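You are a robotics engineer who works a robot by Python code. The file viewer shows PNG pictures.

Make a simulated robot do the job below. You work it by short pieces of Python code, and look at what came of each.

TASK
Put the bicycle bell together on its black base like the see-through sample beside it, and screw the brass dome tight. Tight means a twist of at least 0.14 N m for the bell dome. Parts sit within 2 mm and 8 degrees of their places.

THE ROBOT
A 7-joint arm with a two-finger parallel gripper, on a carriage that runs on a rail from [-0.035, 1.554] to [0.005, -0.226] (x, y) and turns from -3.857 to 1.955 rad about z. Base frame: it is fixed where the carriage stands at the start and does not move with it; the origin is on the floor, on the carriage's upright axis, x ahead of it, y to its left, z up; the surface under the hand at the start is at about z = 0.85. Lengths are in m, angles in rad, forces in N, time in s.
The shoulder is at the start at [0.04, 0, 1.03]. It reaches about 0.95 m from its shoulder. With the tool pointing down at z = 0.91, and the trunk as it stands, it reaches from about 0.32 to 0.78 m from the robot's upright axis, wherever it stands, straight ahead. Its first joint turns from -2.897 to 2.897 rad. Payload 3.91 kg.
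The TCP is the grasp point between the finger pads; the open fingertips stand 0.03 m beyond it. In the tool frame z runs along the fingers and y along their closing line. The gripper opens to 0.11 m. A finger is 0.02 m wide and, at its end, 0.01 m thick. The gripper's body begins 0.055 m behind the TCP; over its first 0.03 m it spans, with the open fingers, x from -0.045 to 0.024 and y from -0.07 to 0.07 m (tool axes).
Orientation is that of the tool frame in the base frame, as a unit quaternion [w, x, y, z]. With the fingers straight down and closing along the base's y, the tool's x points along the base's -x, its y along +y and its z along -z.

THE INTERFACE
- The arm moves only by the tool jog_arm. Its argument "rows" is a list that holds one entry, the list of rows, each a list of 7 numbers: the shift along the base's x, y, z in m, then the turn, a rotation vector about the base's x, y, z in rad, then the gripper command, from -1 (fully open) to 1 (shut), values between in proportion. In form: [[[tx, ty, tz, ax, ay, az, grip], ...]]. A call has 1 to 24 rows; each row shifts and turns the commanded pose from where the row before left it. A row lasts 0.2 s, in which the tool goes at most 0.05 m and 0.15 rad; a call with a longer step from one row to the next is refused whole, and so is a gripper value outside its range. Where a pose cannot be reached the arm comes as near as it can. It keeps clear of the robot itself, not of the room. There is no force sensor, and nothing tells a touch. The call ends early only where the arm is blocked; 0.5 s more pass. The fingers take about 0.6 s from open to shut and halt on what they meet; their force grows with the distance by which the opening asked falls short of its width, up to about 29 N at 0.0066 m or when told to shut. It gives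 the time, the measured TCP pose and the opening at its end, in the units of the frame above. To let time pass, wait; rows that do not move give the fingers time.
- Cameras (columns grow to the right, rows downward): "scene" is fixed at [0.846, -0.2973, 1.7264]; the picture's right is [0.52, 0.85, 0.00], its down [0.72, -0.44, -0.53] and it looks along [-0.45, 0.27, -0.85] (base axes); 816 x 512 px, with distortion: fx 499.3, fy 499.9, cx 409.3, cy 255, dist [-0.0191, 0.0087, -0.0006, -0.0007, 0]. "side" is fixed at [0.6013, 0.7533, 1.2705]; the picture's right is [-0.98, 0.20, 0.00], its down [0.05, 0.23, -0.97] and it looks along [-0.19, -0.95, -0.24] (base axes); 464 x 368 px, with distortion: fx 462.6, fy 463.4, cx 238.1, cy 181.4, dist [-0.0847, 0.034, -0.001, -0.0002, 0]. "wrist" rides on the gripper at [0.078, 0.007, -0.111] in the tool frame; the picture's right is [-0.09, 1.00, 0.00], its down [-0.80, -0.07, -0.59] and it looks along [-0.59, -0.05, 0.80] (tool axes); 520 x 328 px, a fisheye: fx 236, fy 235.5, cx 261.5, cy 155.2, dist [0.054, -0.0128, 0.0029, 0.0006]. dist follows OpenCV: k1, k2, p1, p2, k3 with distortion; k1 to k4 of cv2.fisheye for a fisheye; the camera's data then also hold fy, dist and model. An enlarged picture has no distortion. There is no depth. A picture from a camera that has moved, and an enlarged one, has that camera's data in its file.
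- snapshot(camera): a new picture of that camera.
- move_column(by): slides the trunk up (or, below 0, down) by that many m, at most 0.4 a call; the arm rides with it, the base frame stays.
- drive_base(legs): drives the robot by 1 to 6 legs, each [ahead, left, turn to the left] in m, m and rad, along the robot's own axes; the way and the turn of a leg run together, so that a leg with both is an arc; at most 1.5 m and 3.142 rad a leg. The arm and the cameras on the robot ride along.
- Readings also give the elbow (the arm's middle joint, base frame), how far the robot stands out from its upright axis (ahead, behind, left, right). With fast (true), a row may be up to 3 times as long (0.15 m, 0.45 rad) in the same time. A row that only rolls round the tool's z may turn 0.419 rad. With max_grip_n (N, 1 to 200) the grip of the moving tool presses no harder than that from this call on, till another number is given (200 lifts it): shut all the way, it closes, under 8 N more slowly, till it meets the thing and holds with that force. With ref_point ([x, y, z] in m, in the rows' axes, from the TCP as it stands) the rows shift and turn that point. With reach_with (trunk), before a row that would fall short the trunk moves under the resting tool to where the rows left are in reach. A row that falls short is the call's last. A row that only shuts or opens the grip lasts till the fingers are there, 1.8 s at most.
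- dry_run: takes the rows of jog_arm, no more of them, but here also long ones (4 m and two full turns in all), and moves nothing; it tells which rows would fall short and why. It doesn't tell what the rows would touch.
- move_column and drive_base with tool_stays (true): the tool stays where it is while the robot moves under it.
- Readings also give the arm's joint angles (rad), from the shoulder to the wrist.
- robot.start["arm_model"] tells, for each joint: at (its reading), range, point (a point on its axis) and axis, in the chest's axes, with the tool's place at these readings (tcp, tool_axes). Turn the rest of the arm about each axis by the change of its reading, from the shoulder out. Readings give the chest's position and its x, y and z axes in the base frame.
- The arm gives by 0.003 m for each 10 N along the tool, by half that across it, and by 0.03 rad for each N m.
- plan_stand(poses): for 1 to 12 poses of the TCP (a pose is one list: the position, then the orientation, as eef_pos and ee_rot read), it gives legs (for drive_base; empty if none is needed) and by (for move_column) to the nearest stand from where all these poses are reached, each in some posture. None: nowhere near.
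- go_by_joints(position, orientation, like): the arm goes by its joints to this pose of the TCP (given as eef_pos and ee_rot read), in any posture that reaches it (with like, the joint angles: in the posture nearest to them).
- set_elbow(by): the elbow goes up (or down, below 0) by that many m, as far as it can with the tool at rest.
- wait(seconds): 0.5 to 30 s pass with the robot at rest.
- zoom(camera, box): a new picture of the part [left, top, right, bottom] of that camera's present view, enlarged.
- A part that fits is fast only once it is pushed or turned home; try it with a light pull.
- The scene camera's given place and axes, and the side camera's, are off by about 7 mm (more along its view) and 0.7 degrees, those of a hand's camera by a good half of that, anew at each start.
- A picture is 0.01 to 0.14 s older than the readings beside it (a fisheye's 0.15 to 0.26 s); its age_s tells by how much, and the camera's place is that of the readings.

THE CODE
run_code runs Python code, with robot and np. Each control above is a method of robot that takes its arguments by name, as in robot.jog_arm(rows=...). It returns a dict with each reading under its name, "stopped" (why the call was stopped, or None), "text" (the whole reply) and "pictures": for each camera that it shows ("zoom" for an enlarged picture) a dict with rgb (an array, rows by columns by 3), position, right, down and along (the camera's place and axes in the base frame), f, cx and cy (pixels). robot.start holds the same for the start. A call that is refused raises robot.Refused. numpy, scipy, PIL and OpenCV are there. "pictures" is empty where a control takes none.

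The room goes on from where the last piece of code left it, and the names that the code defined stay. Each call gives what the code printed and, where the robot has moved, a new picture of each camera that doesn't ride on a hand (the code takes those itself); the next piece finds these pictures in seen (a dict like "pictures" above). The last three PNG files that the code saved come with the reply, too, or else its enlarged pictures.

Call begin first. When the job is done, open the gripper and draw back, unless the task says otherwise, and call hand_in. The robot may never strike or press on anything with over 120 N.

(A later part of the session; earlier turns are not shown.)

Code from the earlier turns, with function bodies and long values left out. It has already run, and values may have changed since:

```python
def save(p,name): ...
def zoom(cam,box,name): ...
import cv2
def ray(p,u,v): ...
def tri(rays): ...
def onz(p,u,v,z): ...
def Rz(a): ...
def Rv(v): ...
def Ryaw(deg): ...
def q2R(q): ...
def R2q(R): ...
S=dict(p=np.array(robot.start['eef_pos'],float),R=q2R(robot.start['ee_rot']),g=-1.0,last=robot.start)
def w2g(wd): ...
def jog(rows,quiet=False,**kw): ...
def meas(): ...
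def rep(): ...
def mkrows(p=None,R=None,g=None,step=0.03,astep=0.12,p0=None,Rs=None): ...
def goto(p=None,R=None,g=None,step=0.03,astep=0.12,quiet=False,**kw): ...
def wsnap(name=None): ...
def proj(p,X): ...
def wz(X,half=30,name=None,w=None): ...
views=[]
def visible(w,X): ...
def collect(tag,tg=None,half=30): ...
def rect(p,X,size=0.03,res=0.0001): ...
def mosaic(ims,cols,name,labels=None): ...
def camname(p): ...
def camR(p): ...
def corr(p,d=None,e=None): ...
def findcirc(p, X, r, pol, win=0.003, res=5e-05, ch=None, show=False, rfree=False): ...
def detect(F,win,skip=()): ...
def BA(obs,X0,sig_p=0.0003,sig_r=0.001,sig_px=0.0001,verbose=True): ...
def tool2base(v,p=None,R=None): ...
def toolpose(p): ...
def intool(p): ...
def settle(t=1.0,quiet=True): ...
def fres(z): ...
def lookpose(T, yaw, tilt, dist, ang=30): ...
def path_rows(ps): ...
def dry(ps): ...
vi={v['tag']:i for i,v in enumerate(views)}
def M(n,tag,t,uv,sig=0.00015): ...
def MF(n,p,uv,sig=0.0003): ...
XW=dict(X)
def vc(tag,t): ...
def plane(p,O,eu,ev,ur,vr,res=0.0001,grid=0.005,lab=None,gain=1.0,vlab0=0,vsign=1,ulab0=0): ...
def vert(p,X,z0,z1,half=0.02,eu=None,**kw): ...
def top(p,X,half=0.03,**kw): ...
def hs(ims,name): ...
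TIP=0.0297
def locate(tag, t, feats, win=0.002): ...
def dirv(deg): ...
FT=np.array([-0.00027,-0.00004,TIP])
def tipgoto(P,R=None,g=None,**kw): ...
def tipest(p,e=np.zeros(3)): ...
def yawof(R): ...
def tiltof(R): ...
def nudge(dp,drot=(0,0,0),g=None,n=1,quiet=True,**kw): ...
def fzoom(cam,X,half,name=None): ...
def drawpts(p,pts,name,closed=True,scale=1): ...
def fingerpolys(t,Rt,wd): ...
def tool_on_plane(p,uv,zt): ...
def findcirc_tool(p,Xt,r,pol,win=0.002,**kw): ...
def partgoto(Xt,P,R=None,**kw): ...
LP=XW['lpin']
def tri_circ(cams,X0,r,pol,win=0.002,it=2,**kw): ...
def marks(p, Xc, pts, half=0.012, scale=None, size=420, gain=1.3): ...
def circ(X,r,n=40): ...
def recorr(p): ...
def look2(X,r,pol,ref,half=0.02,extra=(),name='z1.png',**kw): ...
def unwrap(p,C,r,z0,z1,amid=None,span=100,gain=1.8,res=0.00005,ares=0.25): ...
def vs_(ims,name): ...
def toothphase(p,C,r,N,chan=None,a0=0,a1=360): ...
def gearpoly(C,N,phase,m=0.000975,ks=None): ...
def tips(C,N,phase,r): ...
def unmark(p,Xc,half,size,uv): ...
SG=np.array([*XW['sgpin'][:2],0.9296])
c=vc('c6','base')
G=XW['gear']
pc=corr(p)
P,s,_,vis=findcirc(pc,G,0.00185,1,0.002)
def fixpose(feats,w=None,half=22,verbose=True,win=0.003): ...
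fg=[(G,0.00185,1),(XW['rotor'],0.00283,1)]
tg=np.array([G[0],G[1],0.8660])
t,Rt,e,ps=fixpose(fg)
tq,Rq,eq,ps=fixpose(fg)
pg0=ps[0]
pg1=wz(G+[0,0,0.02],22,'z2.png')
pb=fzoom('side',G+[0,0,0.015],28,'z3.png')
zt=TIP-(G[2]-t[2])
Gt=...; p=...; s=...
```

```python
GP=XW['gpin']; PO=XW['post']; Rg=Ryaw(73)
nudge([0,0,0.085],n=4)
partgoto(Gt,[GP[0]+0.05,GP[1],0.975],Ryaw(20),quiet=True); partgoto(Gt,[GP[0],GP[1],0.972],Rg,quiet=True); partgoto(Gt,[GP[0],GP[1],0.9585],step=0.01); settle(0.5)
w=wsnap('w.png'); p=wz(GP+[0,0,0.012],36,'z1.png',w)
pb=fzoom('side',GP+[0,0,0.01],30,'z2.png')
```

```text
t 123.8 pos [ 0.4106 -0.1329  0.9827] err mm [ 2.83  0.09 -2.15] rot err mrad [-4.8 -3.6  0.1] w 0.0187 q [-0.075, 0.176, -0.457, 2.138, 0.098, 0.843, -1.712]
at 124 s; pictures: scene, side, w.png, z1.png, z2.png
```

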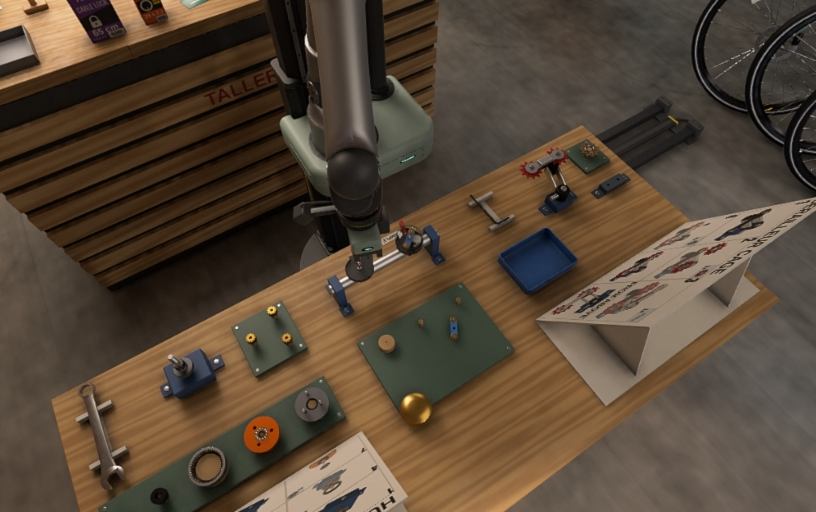

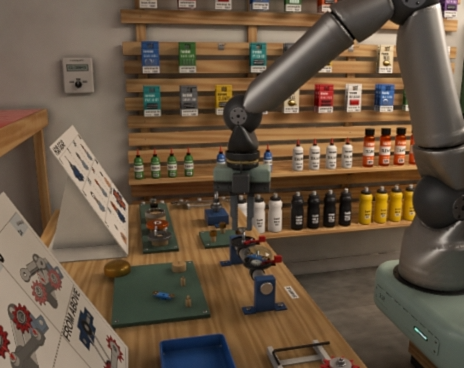

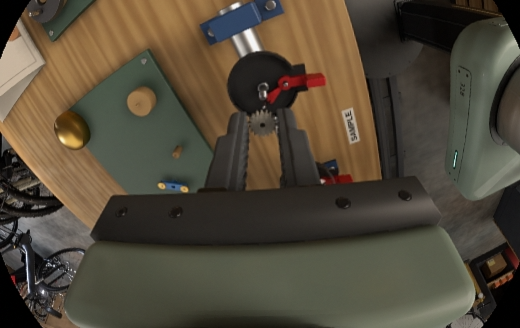

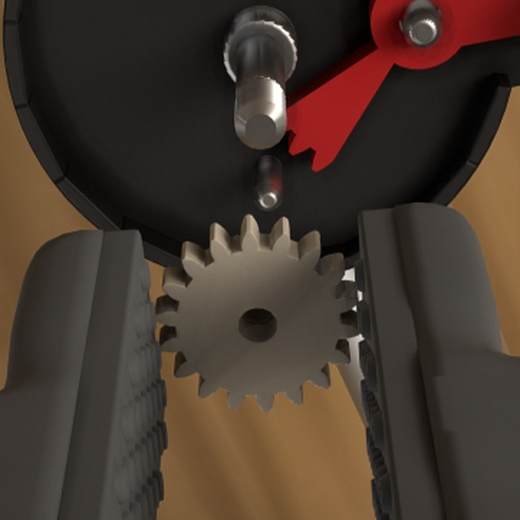

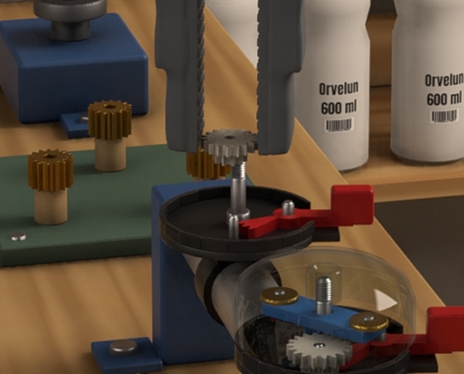

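```python
def solve_e(p,pairs,side=None,Xt=None,r=None,pol=1,wside=1.0):
    pc=corr(p); A=np.zeros((3,3)); b=np.zeros(3); L=[]
    for X_,uv in pairs:
        o,d=ray(pc,*uv); M_=np.eye(3)-np.outer(d,d); L.append((M_,X_-o))
    pt,Rt=toolpose(p)
    if side is not None:
        e0=np.linalg.solve(sum(M_ for M_,_ in L)+np.diag([0,0,0.3]),sum(M_@v for M_,v in L))
        H0=pt+Rt@Xt
        for c in side:
            P,s,_,_=findcirc(c,H0+e0,r,pol,0.004); o=c['position']; d=(P-o)/np.linalg.norm(P-o); M_=(np.eye(3)-np.outer(d,d))*wside; L.append((M_,o-H0))
    e=np.linalg.solve(sum(M_ for M_,_ in L),sum(M_@v for M_,v in L))
    return e,[round(float(np.linalg.norm(M_@(v-e))*1000),2) for M_,v in L],pt+e,Rt
Gt2,s,_,_=findcirc_tool(p,Gt,0.00185,1); print('in hand',Gt2*1000,s)
pairs=[(PO,(260,128)),(LP,(421,31)),(GP,(268,200))]
for sd_ in (None,[pb]):
    e,res_,pt,Rt=solve_e(p,pairs,sd_,Gt2,0.00185); H=pt+Rt@Gt2; print(e*1000,res_,'offset',(H-GP)*1000,yawof(Rt),tiltof(Rt))
pce=corr(p,None,np.r_[e,0,0,0])
hs([marks(pce,PO,[circ(PO,0.00155)],0.004,size=300),marks(pce,LP,[circ(LP,0.0011)],0.004,size=300),marks(pce,GP,[circ(GP,0.0008)],0.004,size=300),marks(pb,H,[circ(H,0.00185),circ(H,0.00975)],0.012,size=400)],'z1.png')
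TPL={n:rect(pce,XW[n],0.006,0.00005) for n in ('post','lpin')}
```

```text
in hand [ 0.0321 -0.0645 26.3468] 0.9930846225974129
[-0.457  -0.5708  3.1149] [0.17, 0.14, 0.14] offset [ 0.5862 -1.3338 29.8331] 72.7838150331958 [ 0.08 -0.27]
[-0.1564  0.3679  0.674 ] [0.14, 0.24, 0.24, 0.05] offset [ 0.8867 -0.3951 27.3923] 72.7838150331958 [ 0.08 -0.27]
at 124 s; pictures: z1.png
```

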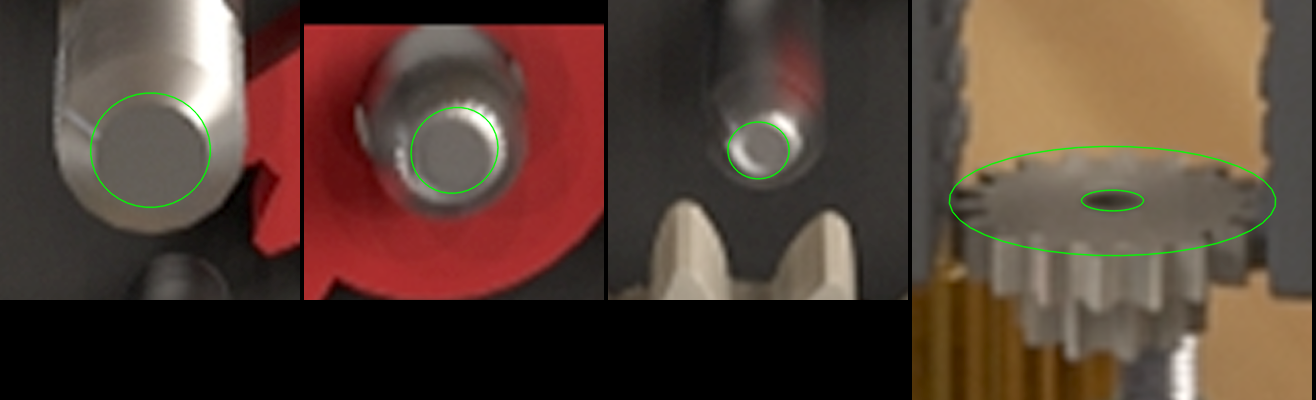

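```python
p2=wz(H,18)
def ov(im,half,res,rs):
    im=im.copy(); c=int(round(half/res*16))
    for r in rs: cv2.circle(im,(c,c),int(round(r/res*16)),(0,255,0),1,cv2.LINE_AA,4)
    return im
ims=[]
for q in (pg0,pg1,p2):
    C,s,_,_=findcirc_tool(q,Gt,0.00185,1); ims.append(ov(top(intool(q),C,0.011,res=0.00005,grid=0,gain=1.5),0.011,0.00005,[0.00975]))
hs(ims,'z1.png')
```

```text
at 124 s; pictures: z1.png
```

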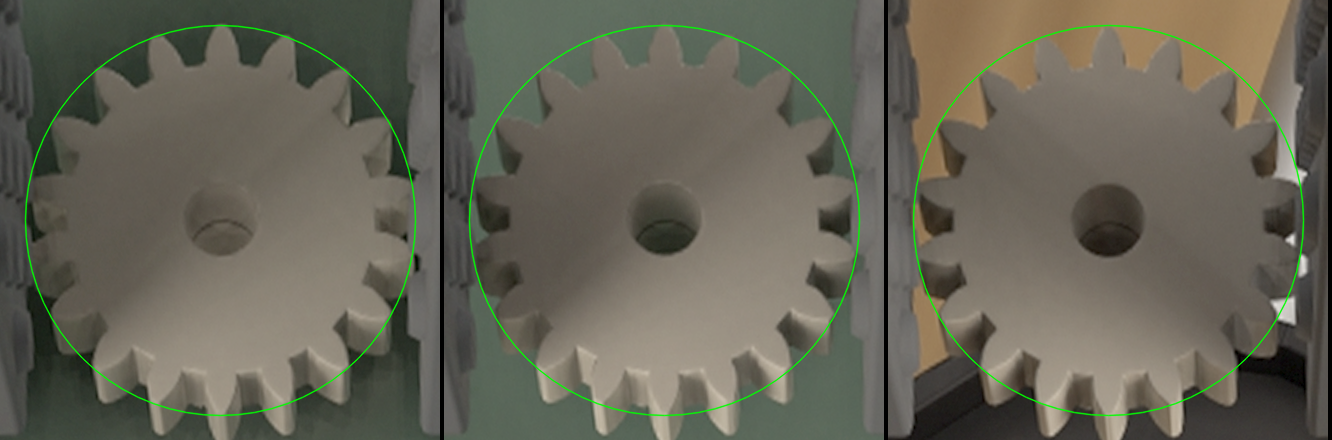

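```python
def match(p,n,win=0.003,e0=np.zeros(3)):
    pc=corr(p,None,np.r_[e0,0,0,0]); im=rect(pc,XW[n],0.006+2*win,0.00005); T=TPL[n]
    k=T.shape[0]; yy,xx=np.mgrid[:k,:k]; mask=(np.hypot(xx-(k-1)/2,yy-(k-1)/2)<0.0024/0.00005).astype(np.float32)
    a=cv2.cvtColor(im,cv2.COLOR_RGB2GRAY).astype(np.float32); b=cv2.cvtColor(T,cv2.COLOR_RGB2GRAY).astype(np.float32)
    r=cv2.matchTemplate(a,b,cv2.TM_CCOEFF_NORMED,mask=mask); r=np.nan_to_num(r,nan=-1,posinf=-1,neginf=-1); i,j=np.unravel_index(r.argmax(),r.shape); c=(r.shape[0]-1)/2
    P=XW[n]+np.array([i-c,j-c,0])*0.00005
    return proj(pc,P),float(r.max())
def gearlook(name='z1.png'):
    settle(0.5); w=wsnap(); pt,Rt=toolpose(w); H0=pt+Rt@Gt
    p=wz((H0+PO)/2,24,None,w); pb=fzoom('side',H0,30)
    C,s,_,_=findcirc_tool(p,Gt,0.00185,1)
    uv,sc_=match(p,'post')
    e,res_,pt,Rt=solve_e(p,[(PO,uv)],[pb],C,0.00185); H=pt+Rt@C
    print('in hand',np.round(C*1000,2),round(s,2),'match',round(sc_,2),'e',np.round(e*1000,2),res_,'offset',np.round((H-GP)*1000,2),'z',round(H[2]*1000,2),'cmd z',round((S['p']+S['R']@C)[2]*1000,2),round(yawof(Rt),2),tiltof(Rt))
    pce=corr(p,None,np.r_[e,0,0,0])
    hs([marks(pce,(H+PO)/2,[circ(PO,0.00155),circ(H,0.00185)],0.018,size=600),marks(pb,H-[0,0,0.004],[circ(H,0.00185),GP,LP,PO],0.022,size=600)],name)
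    return H,Rt,p,pb
nudge(GP+[0,0,0.0118]-H,(0,0,0),n=5)
H,Rt,p,pb=gearlook()
```

```text
in hand [-0.03 -0.03 26.35] 0.99 match 0.92 e [-1.05 -0.09 -0.04] [0.05, 0.05] offset [ 0.08 -0.18 12.14] z 942.13 cmd z 942.91 73.24 [ 0.03 -0.2 ]
at 126 s; pictures: scene, side, z1.png
```

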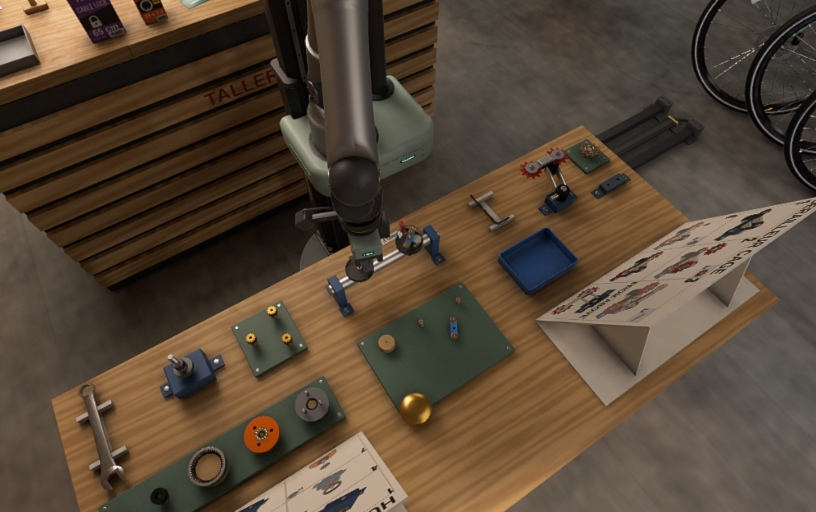

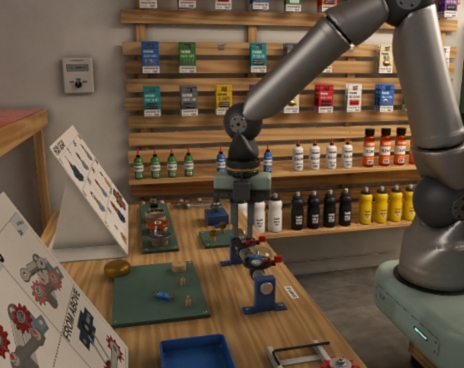

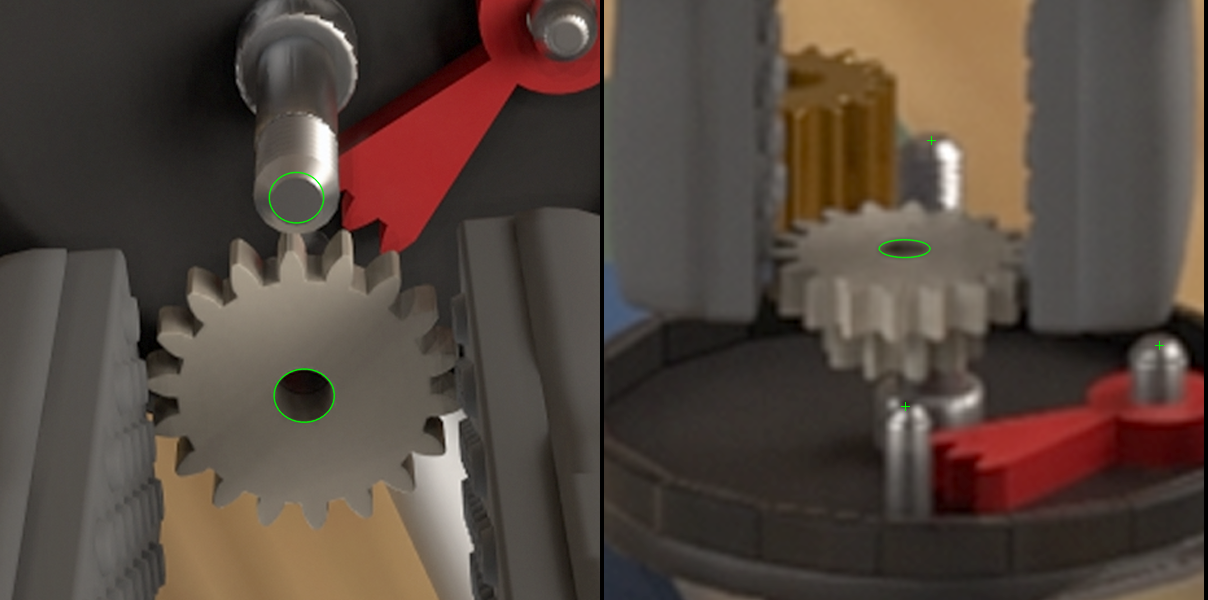

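```python
nudge([-0.0002,0.0003,-0.0070],n=6)
H,Rt,p,pb=gearlook()
```

```text
in hand [-0.02 -0.05 26.35] 0.98 match 0.9 e [-0.05  0.96 -0.15] [0.02, 0.02] offset [-0.21  0.01  4.74] z 934.74 cmd z 935.91 73.37 [ 0.06 -0.2 ]
at 128 s; pictures: scene, side, z1.png
```

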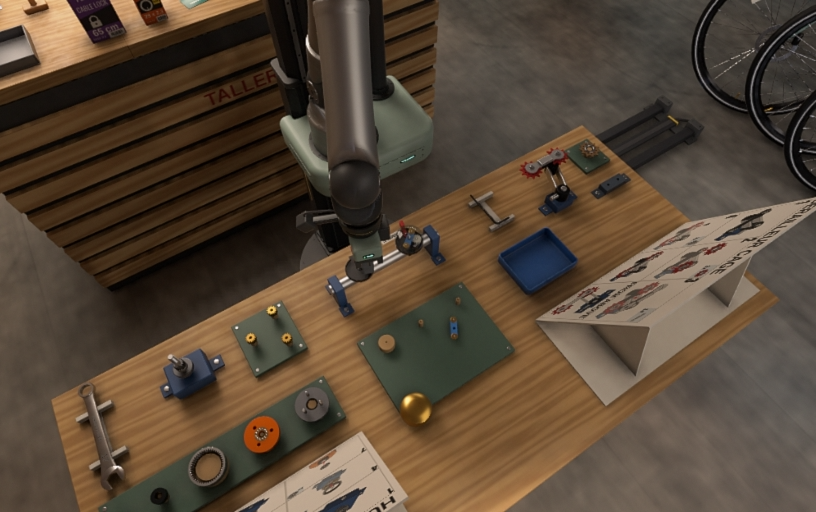

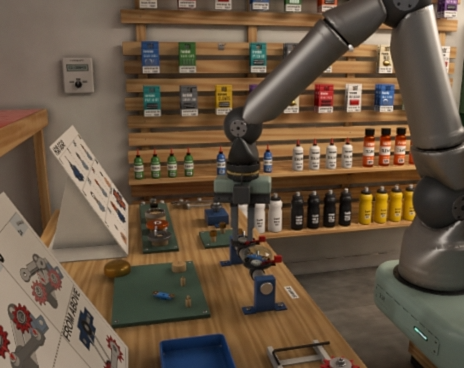

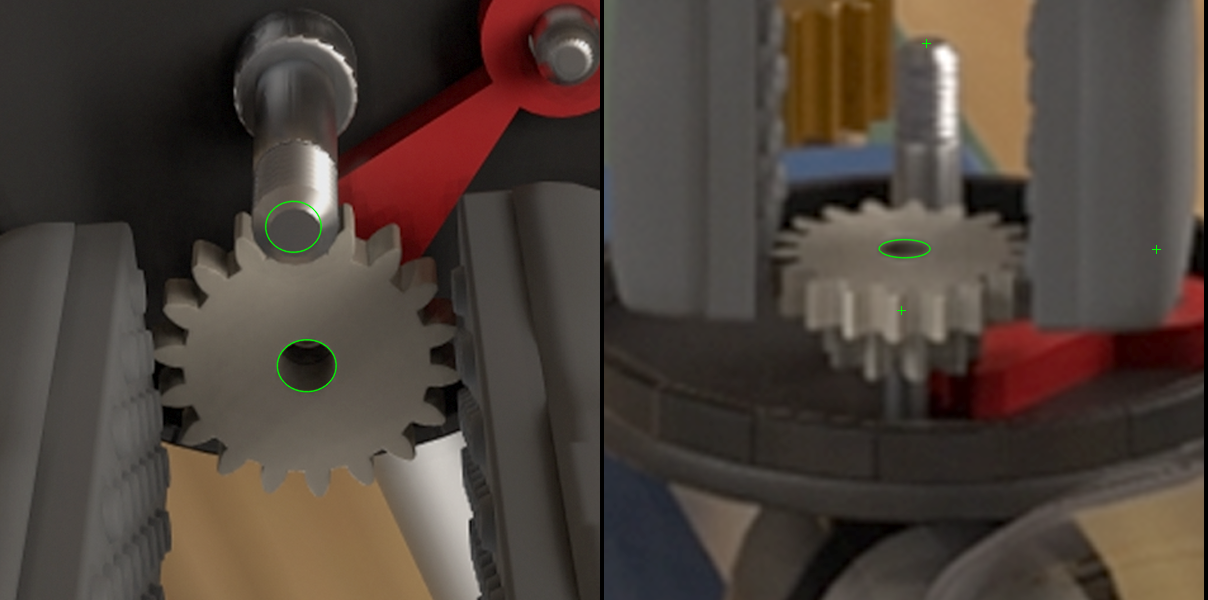

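```python
nudge([0,0,-0.003],n=4)
H,Rt,p,pb=gearlook()
```

```text
in hand [-0.01 -0.05 26.35] 0.94 match 0.9 e [-0.44  0.56  0.07] [0.02, 0.02] offset [-0.1  -0.01  1.79] z 931.79 cmd z 932.91 73.28 [ 0.09 -0.27]
at 130 s; pictures: scene, side, z1.png
```

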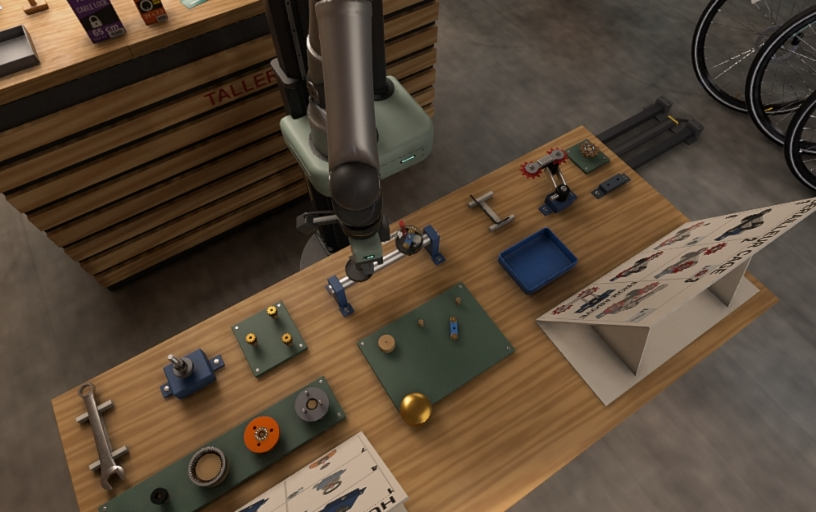

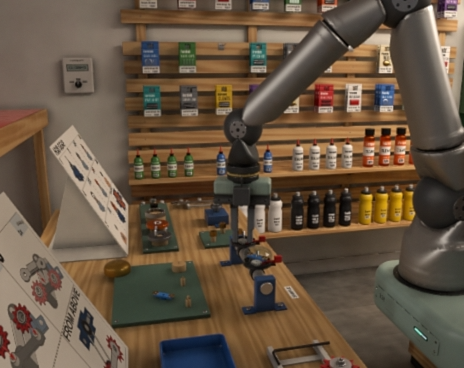

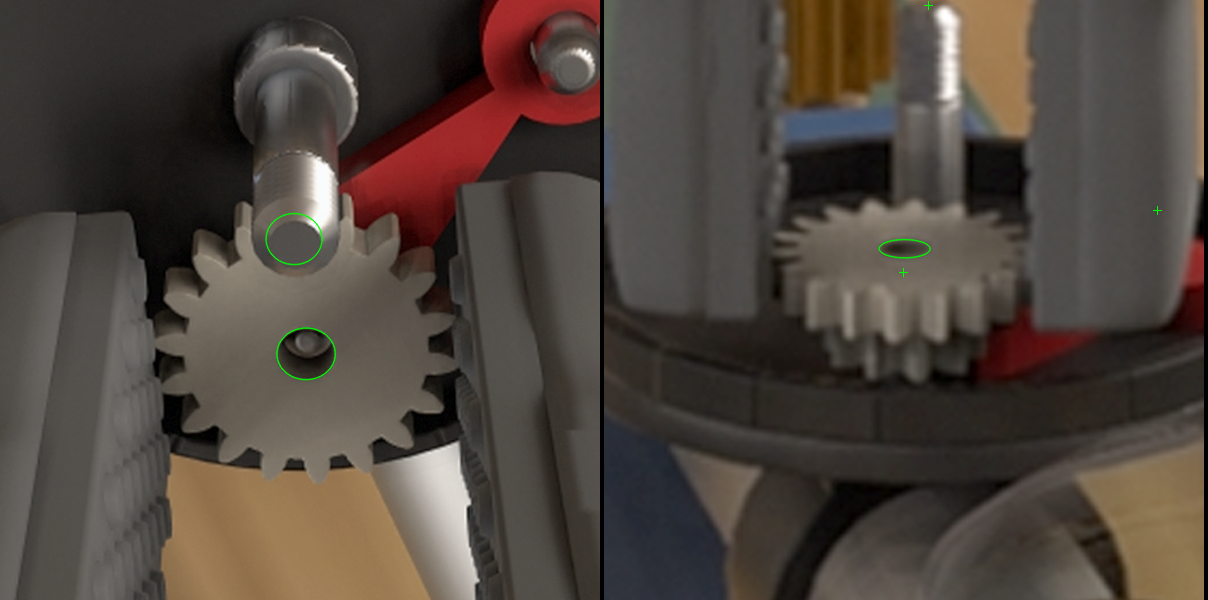

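```python
nudge([0,0,-0.0019],n=3)
H,Rt,p,pb=gearlook()
jog([[0,0,0,0,0,0,w2g(0.026)]]*3); nudge([0,0,0.012],n=3); nudge([0,0,0.03],n=2)
goto([0.445,-0.146,1.0],Ryaw(0),g=-1); settle(0.5)
c8=collect('c8',dict(base=[0.398,-0.144,0.925]),half=42); save(c8['z']['base'],'z2.png'); vi['c8']=len(views)-1
pb=fzoom('side',PO+[0,0.03,-0.02],30,'z3.png')
```

```text
in hand [-0.04 -0.08 26.35] 0.99 match 0.91 e [-1.69  0.66  0.2 ] [0.0, 0.0] offset [-0.15 -0.02 -0.15] z 929.85 cmd z 931.01 73.3 [ 0.09 -0.24]
t 132.2 pos [ 0.4079 -0.1325  0.9561] err mm [ 1.22 -0.21 -1.25] rot err mrad [-4.4 -0.8  5.7] w 0.0255 q [-0.098, 0.229, -0.49, 2.171, 0.15, 0.77, -1.768]
t 136.6 pos [ 0.4473 -0.1471  0.9993] err mm [ 2.3 -1.1 -0.7] rot err mrad [-2.  6.  2.] w 0.11 q [-0.246, 0.284, -0.684, 1.99, 0.216, 0.944, -0.55]
c8 ['base']
at 137 s; pictures: scene, side, z1.png, z2.png, z3.png
```

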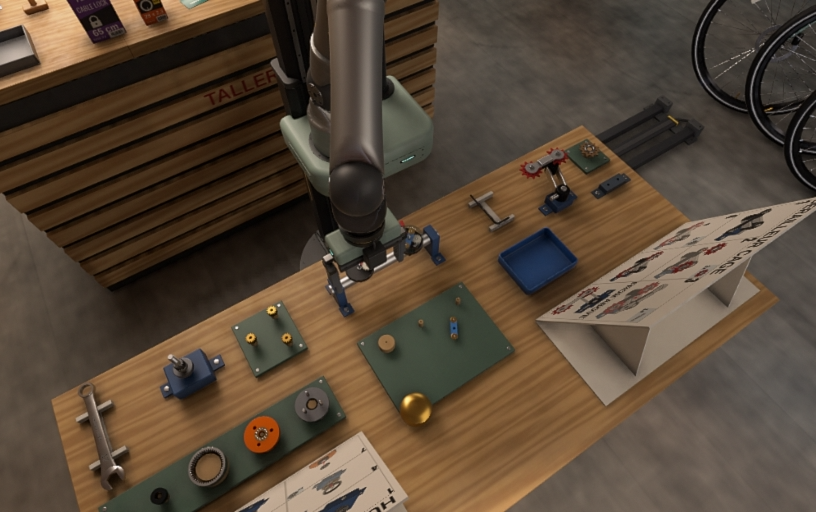

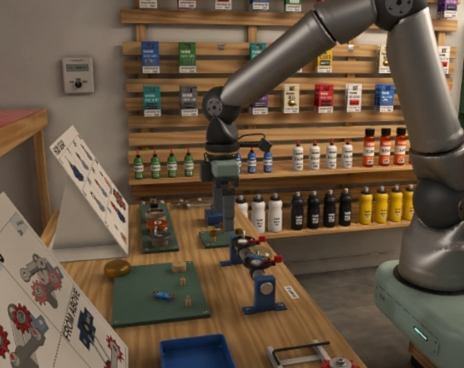

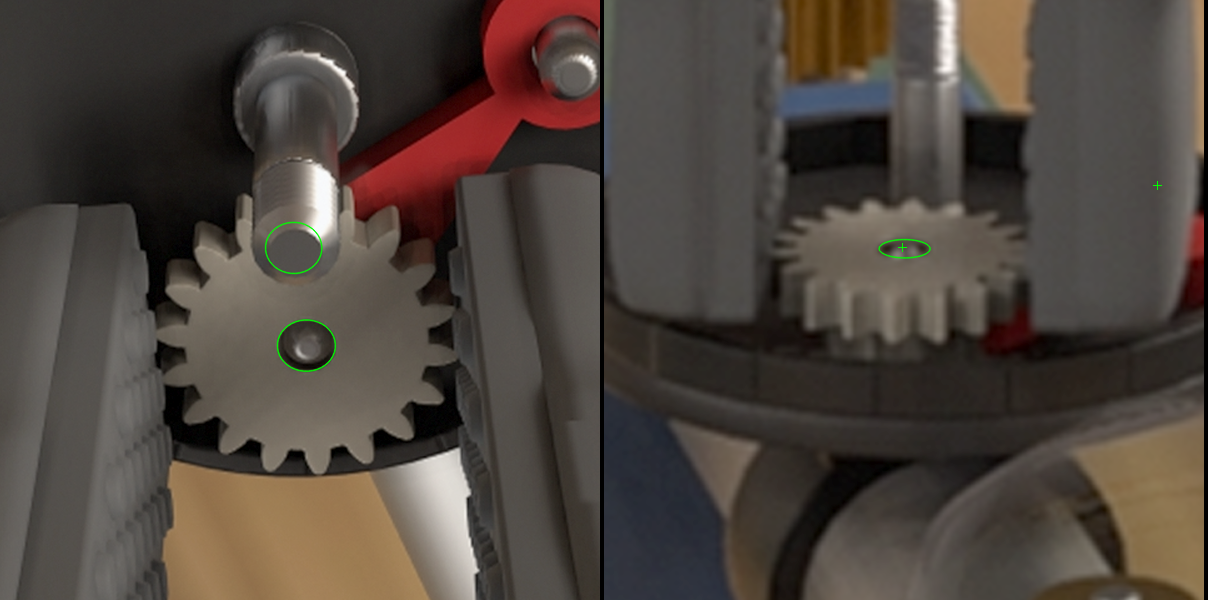

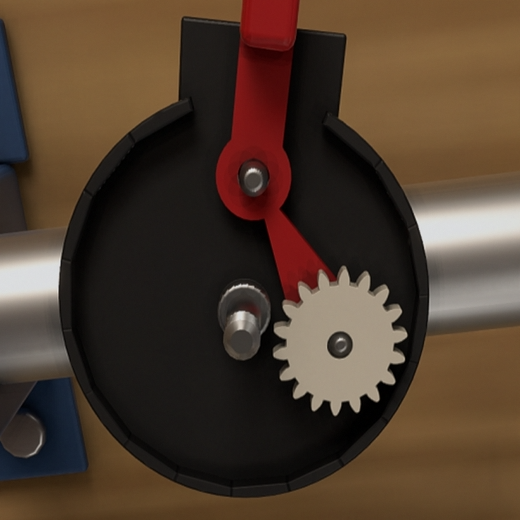

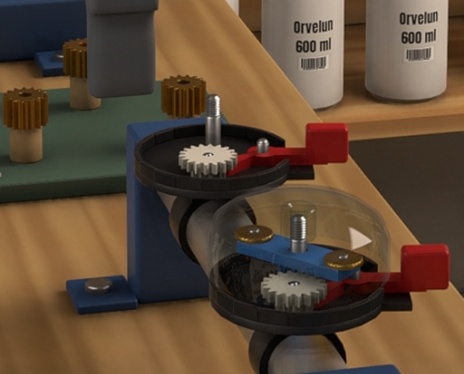

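```python
c=corr(views[vi['c8']]['z']['base']); GS=np.array([*GP[:2],0.9296])
Pg,s,_,_=findcirc(c,GS,0.00185,1,0.003); print((Pg-GS)*1000,s,toothphase(c,Pg,0.0091,18))
RO=XW['rotor']
tipgoto([RO[0]-0.03,RO[1]-0.02,0.975],Ryaw(-20),w2g(0.026),quiet=True); tipgoto([RO[0],RO[1],0.92],Ryaw(-31.2),quiet=True); tipgoto([RO[0],RO[1],0.880],step=0.015); settle(0.5)
w=wsnap('w.png'); p=wz(RO,34,'z1.png',w); pc=corr(p)
P,s,_,vis=findcirc(pc,RO,0.00283,1,0.003); e=RO-P; t,Rt=tipest(p,e)
print('e',e*1000,s,'tip',t*1000,'RO',RO*1000,yawof(Rt),tiltof(Rt))
c9=vc('v9','rotor'); c5_=vc('v5','rotor'); c8_=vc('v8','rotor'); ct=vc('t1','rotor')
for sgn in (1,-1):
    Xr=RO+dirv(148.8)*0.0165*sgn+[0,0,0.0025]
    Wc,err,ss,_=tri_circ([c9,c5_,c8_,ct,vc('t5','rotor'),vc('v6','rotor')],Xr-[0,0,0.0008],0.0058,-1,ch=[0.5,0,-0.5]); print((Wc-RO)*1000,err,ss)
    XW['wA' if sgn>0 else 'wB']=Wc
dd=XW['wA']-XW['wB']; print(np.degrees(np.arctan2(dd[1],dd[0])),np.linalg.norm(dd))
```

```text
[ 0.127  -0.6467  0.    ] 0.9991200167630033 (np.float64(13.312022582772272), np.float64(39.622773207969196))
t 140.9 pos [ 0.5789 -0.0477  0.9079] err mm [ 2.27 -0.6  -1.8 ] rot err mrad [-0.9  4.4  1.7] w 0.035 q [-0.358, 0.688, -0.621, 1.693, 0.48, 0.922, 0.089]
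e [-0.4586 -0.0269  0.    ] 0.8568680164125002 tip [577.7069 -48.2501 879.1215] RO [576.8382 -47.2751 869.0885] -31.07683523149126 [-0.15 -0.03]
[-14.083    8.4873   1.4964] [0.0001, 0.0, 0.0, 0.0, 0.0001, 0.0] [np.float64(0.91), np.float64(0.83), np.float64(0.85), np.float64(0.89), np.float64(0.76), np.float64(0.83)]
[14.067  -8.4297  1.5057] [0.0, 0.0001, 0.0, 0.0001, 0.0001, 0.0001] [np.float64(0.84), np.float64(0.81), np.float64(0.84), np.float64(0.88), np.float64(0.78), np.float64(0.83)]
148.99589803209702 0.032842184154112726
at 141 s; pictures: scene, side, w.png, z1.png
```

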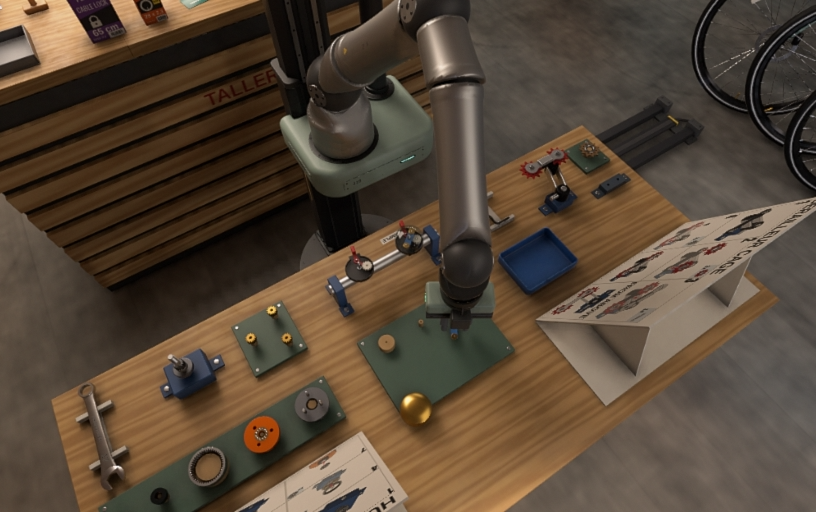

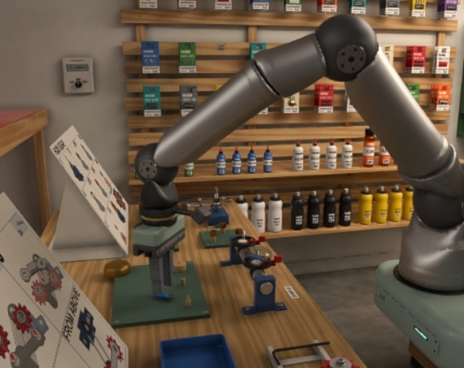

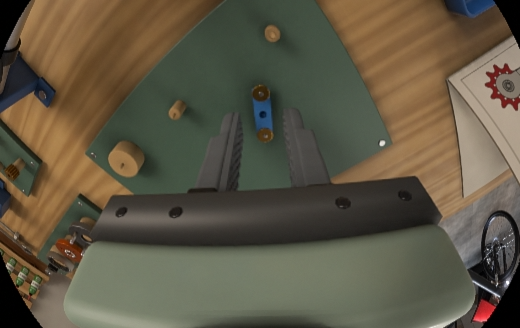

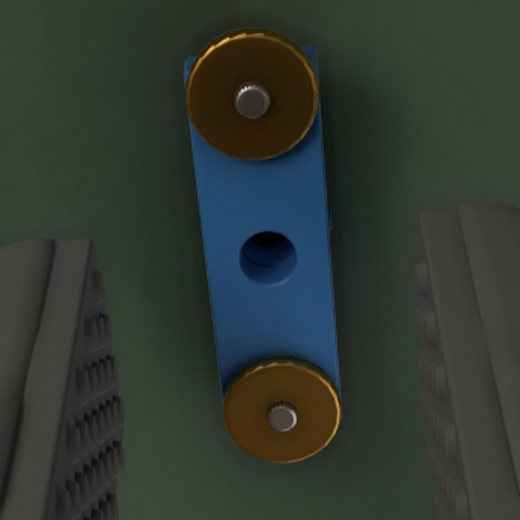

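```python
def fixpose(feats,w=None,half=22,verbose=True,win=0.003):
    w=wsnap() if w is None else w; A=np.zeros((3,3)); b=np.zeros(3); L=[]; ps=[]
    for f in feats:
        X_,r,pol=f[:3]; kw=f[3] if len(f)>3 else {}
        p=wz(X_,half,None,w); pc=corr(p); P,s,_,_=findcirc(pc,X_,r,pol,win,**kw); o=pc['position']; d=(P-o)/np.linalg.norm(P-o)
        M_=np.eye(3)-np.outer(d,d); A+=M_; b+=M_@(X_-o); L.append((M_,X_-o,s)); ps.append(p)
    e=np.linalg.solve(A+np.eye(3)*1e-4,b)
    t,Rt=tipest(ps[0],e)
    if verbose: print('e',np.round(e*1000,2),'res',[(float(round(np.linalg.norm(M_@(v-e))*1000,2)),float(round(s,2))) for M_,v,s in L],'tip',np.round(t*1000,2),'cmd tip',np.round((S['p']+S['R']@FT)*1000,2),'yaw',round(yawof(Rt),2),tiltof(Rt),'w',S['last']['width'])
    return t,Rt,e,ps
kwc=dict(ch=[0.5,0,-0.5])
fr=[(RO,0.00283,1),(XW['wA'],0.0058,-1,kwc),(XW['wB'],0.0058,-1,kwc)]
t,Rt,e,ps=fixpose(fr)
nudge(np.array([RO[0],RO[1],0.8735])-t,n=3); settle(0.5)
t,Rt,e,ps=fixpose(fr)
nudge(np.array([RO[0],RO[1],0.8658])-t,n=3); settle(0.5)
t,Rt,e,ps=fixpose(fr); save(ps[0],'z1.png'); print(RO*1000)
pb=fzoom('side',RO,28); drawpts(pb,fingerpolys(t,Rt,S['last']['width'])+[circ(XW['wA'],0.0058),circ(XW['wB'],0.0058)],'z2.png',scale=2);
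```

```text
e [-0.59  0.1   0.29] res [(0.05, 0.86), (0.04, 0.92), (0.07, 0.94)] tip [577.57 -48.12 879.41] cmd tip [576.84 -47.28 880.  ] yaw -31.08 [-0.15 -0.03] w 0.0269
e [ 0.29 -0.24  1.14] res [(0.06, 0.82), (0.02, 0.93), (0.04, 0.93)] tip [576.7  -47.57 874.11] cmd tip [576.1  -46.43 874.09] yaw -31.07 [-0.17 -0.12] w 0.026
e [-0.63 -0.01  0.74] res [(0.05, 0.82), (0.04, 0.93), (0.07, 0.92)] tip [576.84 -47.35 865.65] cmd tip [576.24 -46.14 865.78] yaw -31.1 [-0.1  -0.07] w 0.026
[576.8382 -47.2751 869.0885]
at 144 s; pictures: scene, side, z1.png, z2.png
```

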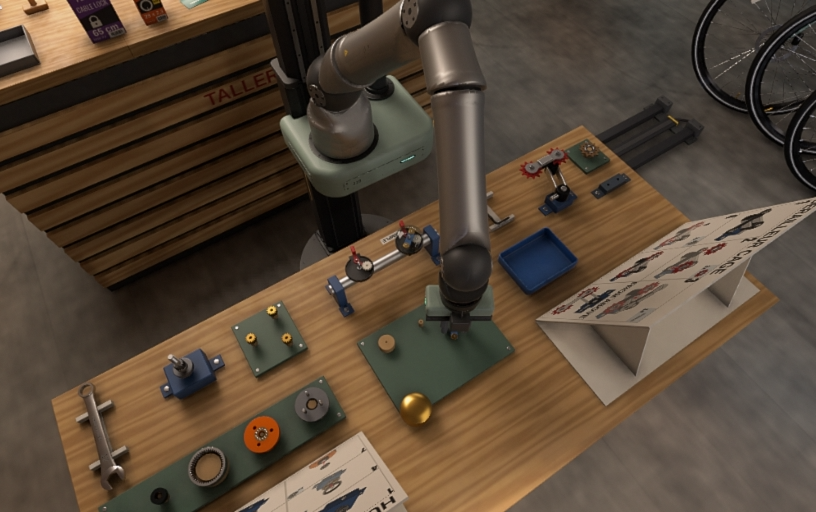

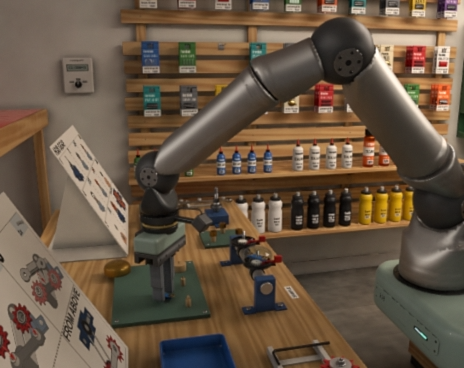

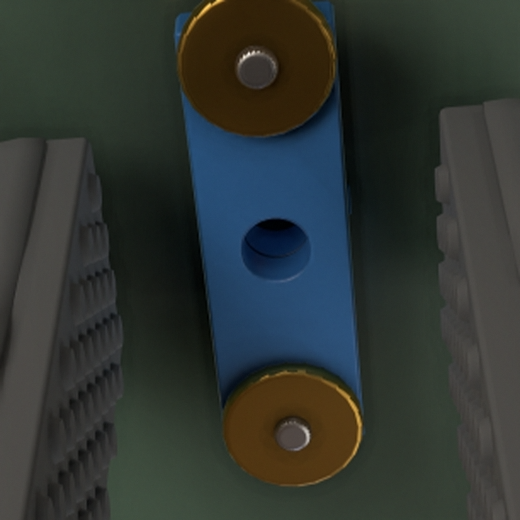

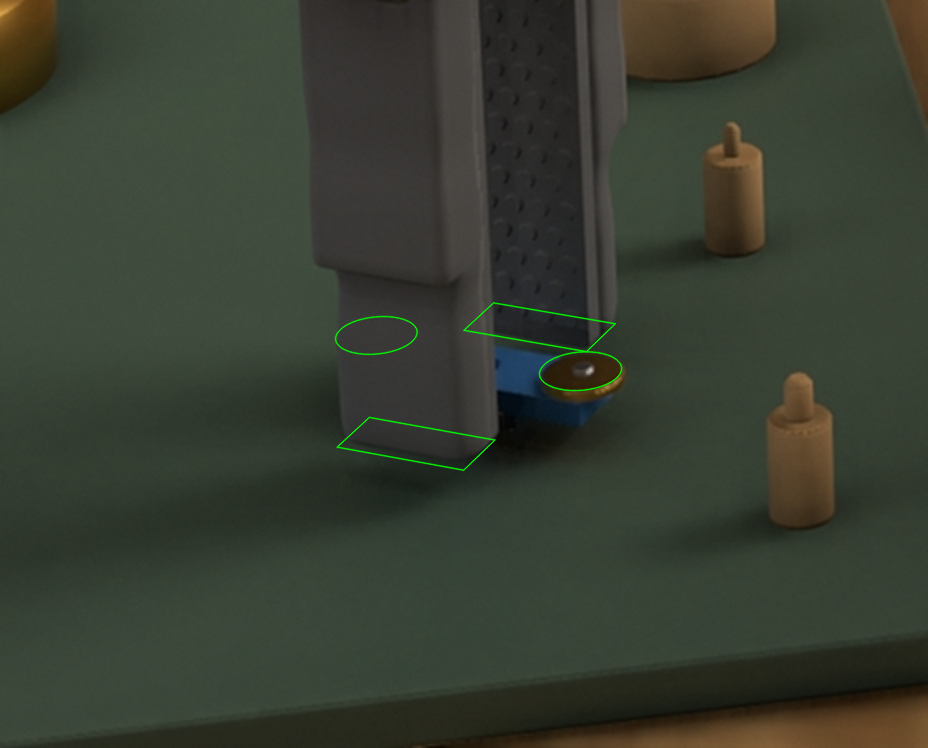

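```python
jog([[0,0,0,0,0,0,w2g(0.017)]]*3,quiet=True)
o=jog([[0,0,0,0,0,0,1]],max_grip_n=12); settle(0.5,False)
pg0=wz(RO,26,'z1.png')
nudge([0,0,0.02],n=3); settle(0.5,False)
pg1=wz(RO+[0,0,0.02],26,'z2.png'); pb=fzoom('side',RO+[0,0,0.015],28,'z3.png')
zt=TIP-(RO[2]-t[2])
for p in (pg0,pg1):
    Qt,s,rr_,vis=findcirc_tool(p,[0,0,zt],0.00283,1,rfree=True); print(Qt*1000,s,rr_)
    a_=[findcirc_tool(p,[sg*0.0164,0,zt-0.0015],0.0058,-1,rfree=True,**kwc)[:3] for sg in (1,-1)]; print([(np.round(x[0]*1000,2),round(x[1],2),round(x[2]*1000,2)) for x in a_])
```

```text
t 146.2 pos [ 0.5774 -0.0457  0.8946] err mm [ 1.37  0.27 -0.88] rot err mrad [-0.9  4.4  1.7] w 0.0119 q [-0.351, 0.705, -0.607, 1.703, 0.492, 0.892, 0.08]
t 146.7 pos [ 0.5774 -0.0457  0.8946] err mm [ 1.37  0.27 -0.88] rot err mrad [-0.9  4.4  1.7] w 0.0119 q [-0.351, 0.705, -0.607, 1.703, 0.492, 0.892, 0.08]
t 148.1 pos [ 0.5766 -0.0468  0.9125] err mm [ 0.57 -0.83 -2.98] rot err mrad [-0.9  4.4  1.7] w 0.0119 q [-0.36, 0.675, -0.621, 1.693, 0.469, 0.929, 0.096]
[-0.2271 -0.0427 26.2644] 0.48721252017378447 0.002721028137795991
[(array([16.27, -0.07, 24.76]), np.float64(0.82), np.float64(5.83)), (array([-16.6 ,  -0.13,  24.76]), np.float64(0.9), np.float64(5.81))]
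[ 1.562   0.1    26.2644] 0.37312618715314066 0.002572262214741154
[(array([16.26, -0.07, 24.76]), np.float64(0.72), np.float64(5.83)), (array([-16.62,  -0.14,  24.76]), np.float64(0.88), np.float64(5.79))]
at 148 s; pictures: scene, side, z1.png, z2.png, z3.png
```

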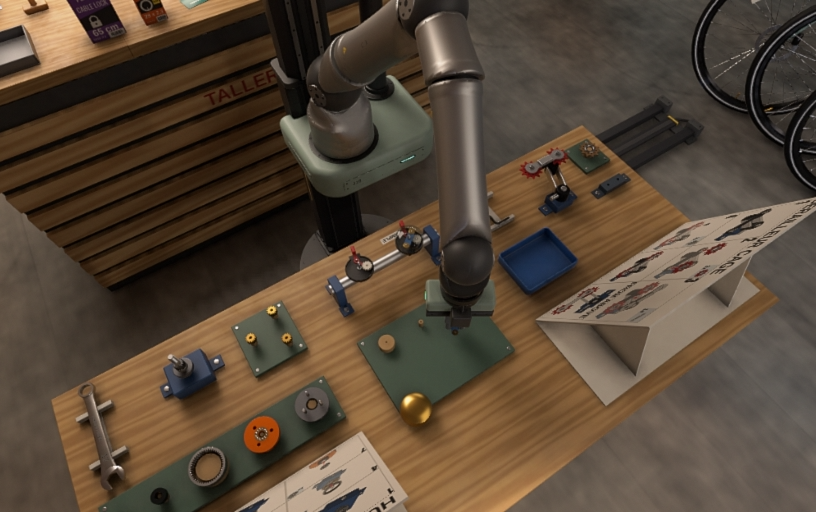

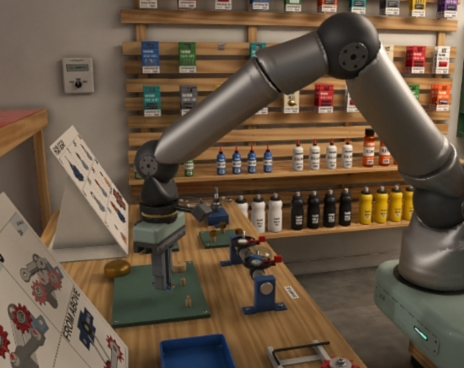

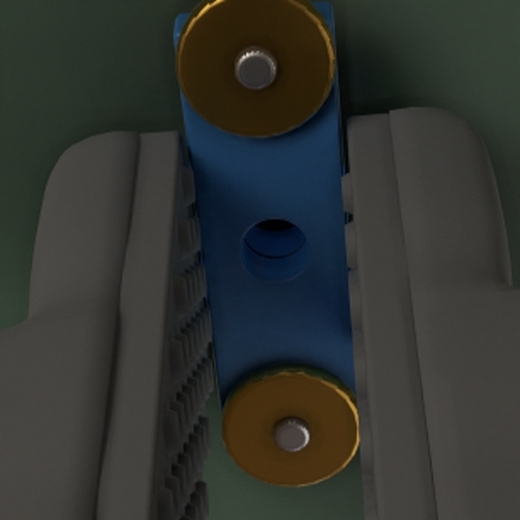

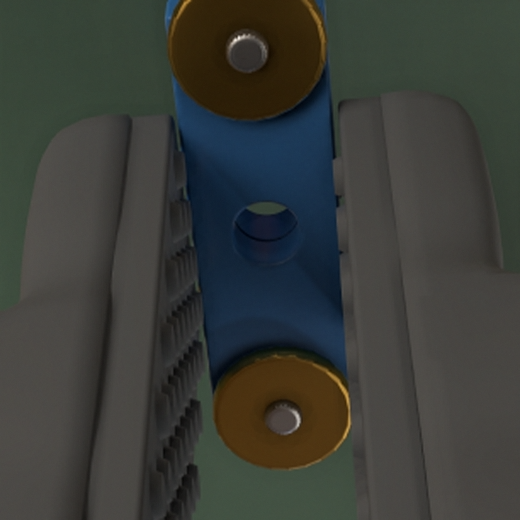

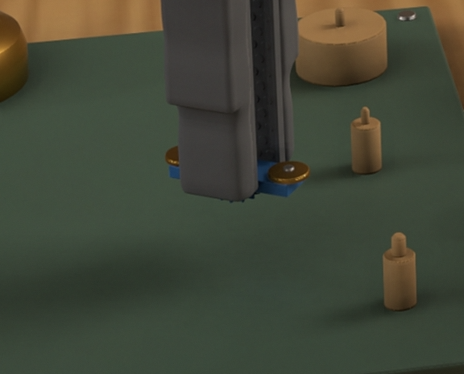

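```python
Qt=np.array([-0.00018,-0.0001,0.02626]); WA=np.array([0.01626,-0.00007,0.02476]); WB=np.array([-0.01661,-0.00014,0.02476])
Rr=Ryaw(-48.5)
nudge([0,0,0.09],n=4)
partgoto(Qt,[PO[0],PO[1],0.98],Rr,quiet=True); partgoto(Qt,[PO[0],PO[1],0.9595],step=0.01)
def rotorlook(name='z1.png'):
    settle(0.5); w=wsnap(); pt,Rt=toolpose(w); H0=pt+Rt@Qt
    p=wz(H0+Rt@np.array([0.006,0,0]),34,None,w); pb=fzoom('side',H0,30); pa=fzoom('scene',H0,42)
    inh=[findcirc_tool(p,W_,0.0058,-1,**kwc)[0]-W_ for W_ in (WA,WB)]
    L=[]
    for c,W_ in ((pa,WB),(pb,WA)):
        X_=pt+Rt@W_; P,s,_,_=findcirc(c,X_,0.0058,-1,0.004,**kwc); o=c['position']; d=(P-o)/np.linalg.norm(P-o); L.append((np.eye(3)-np.outer(d,d),o-X_))
    e=np.linalg.solve(sum(M_ for M_,_ in L),sum(M_@v for M_,v in L)); H=H0+e
    print('in hand shift',np.round(np.array(inh)[:,:2]*1000,2).tolist(),'e',np.round(e*1000,2),[round(float(np.linalg.norm(M_@(v-e))*1000),2) for M_,v in L],'offset',np.round((H-PO)*1000,2),'z',round(H[2]*1000,2),'cmd z',round((S['p']+S['R']@Qt)[2]*1000,2),round(yawof(Rt),2),tiltof(Rt))
    pce=corr(p,None,np.r_[e,0,0,0]); cs=[circ(pt+e+Rt@W_,0.0058) for W_ in (WA,WB)]
    hs([marks(pce,H+Rt@np.array([0.006,0,0]),[circ(PO,0.00155),circ(H,0.00283),circ(LP,0.0011),circ(GS,0.00185)],0.022,size=520)]+[marks(c,H-[0,0,0.006],cs+[GP,LP,PO],0.028,size=520) for c in (pa,pb)],name)
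    return H,Rt,p,pa,pb,e
H,Rt,p,pa,pb,e=rotorlook()
```

```text
t 152.1 pos [ 0.4041 -0.1476  0.9837] err mm [ 1.21 -0.94 -2.06] rot err mrad [ 1.8 -0.8  1.5] w 0.0119 q [-0.403, 0.237, -0.878, 2.135, 0.241, 0.867, 0.227]
in hand shift [[-0.01, 0.01], [0.84, 0.1]] e [-0.51  0.77  0.35] [0.41, 0.41] offset [ 1.03 -0.6  12.52] z 957.77 cmd z 959.5 -48.37 [0.15 0.09]
at 153 s; pictures: scene, side, z1.png
```

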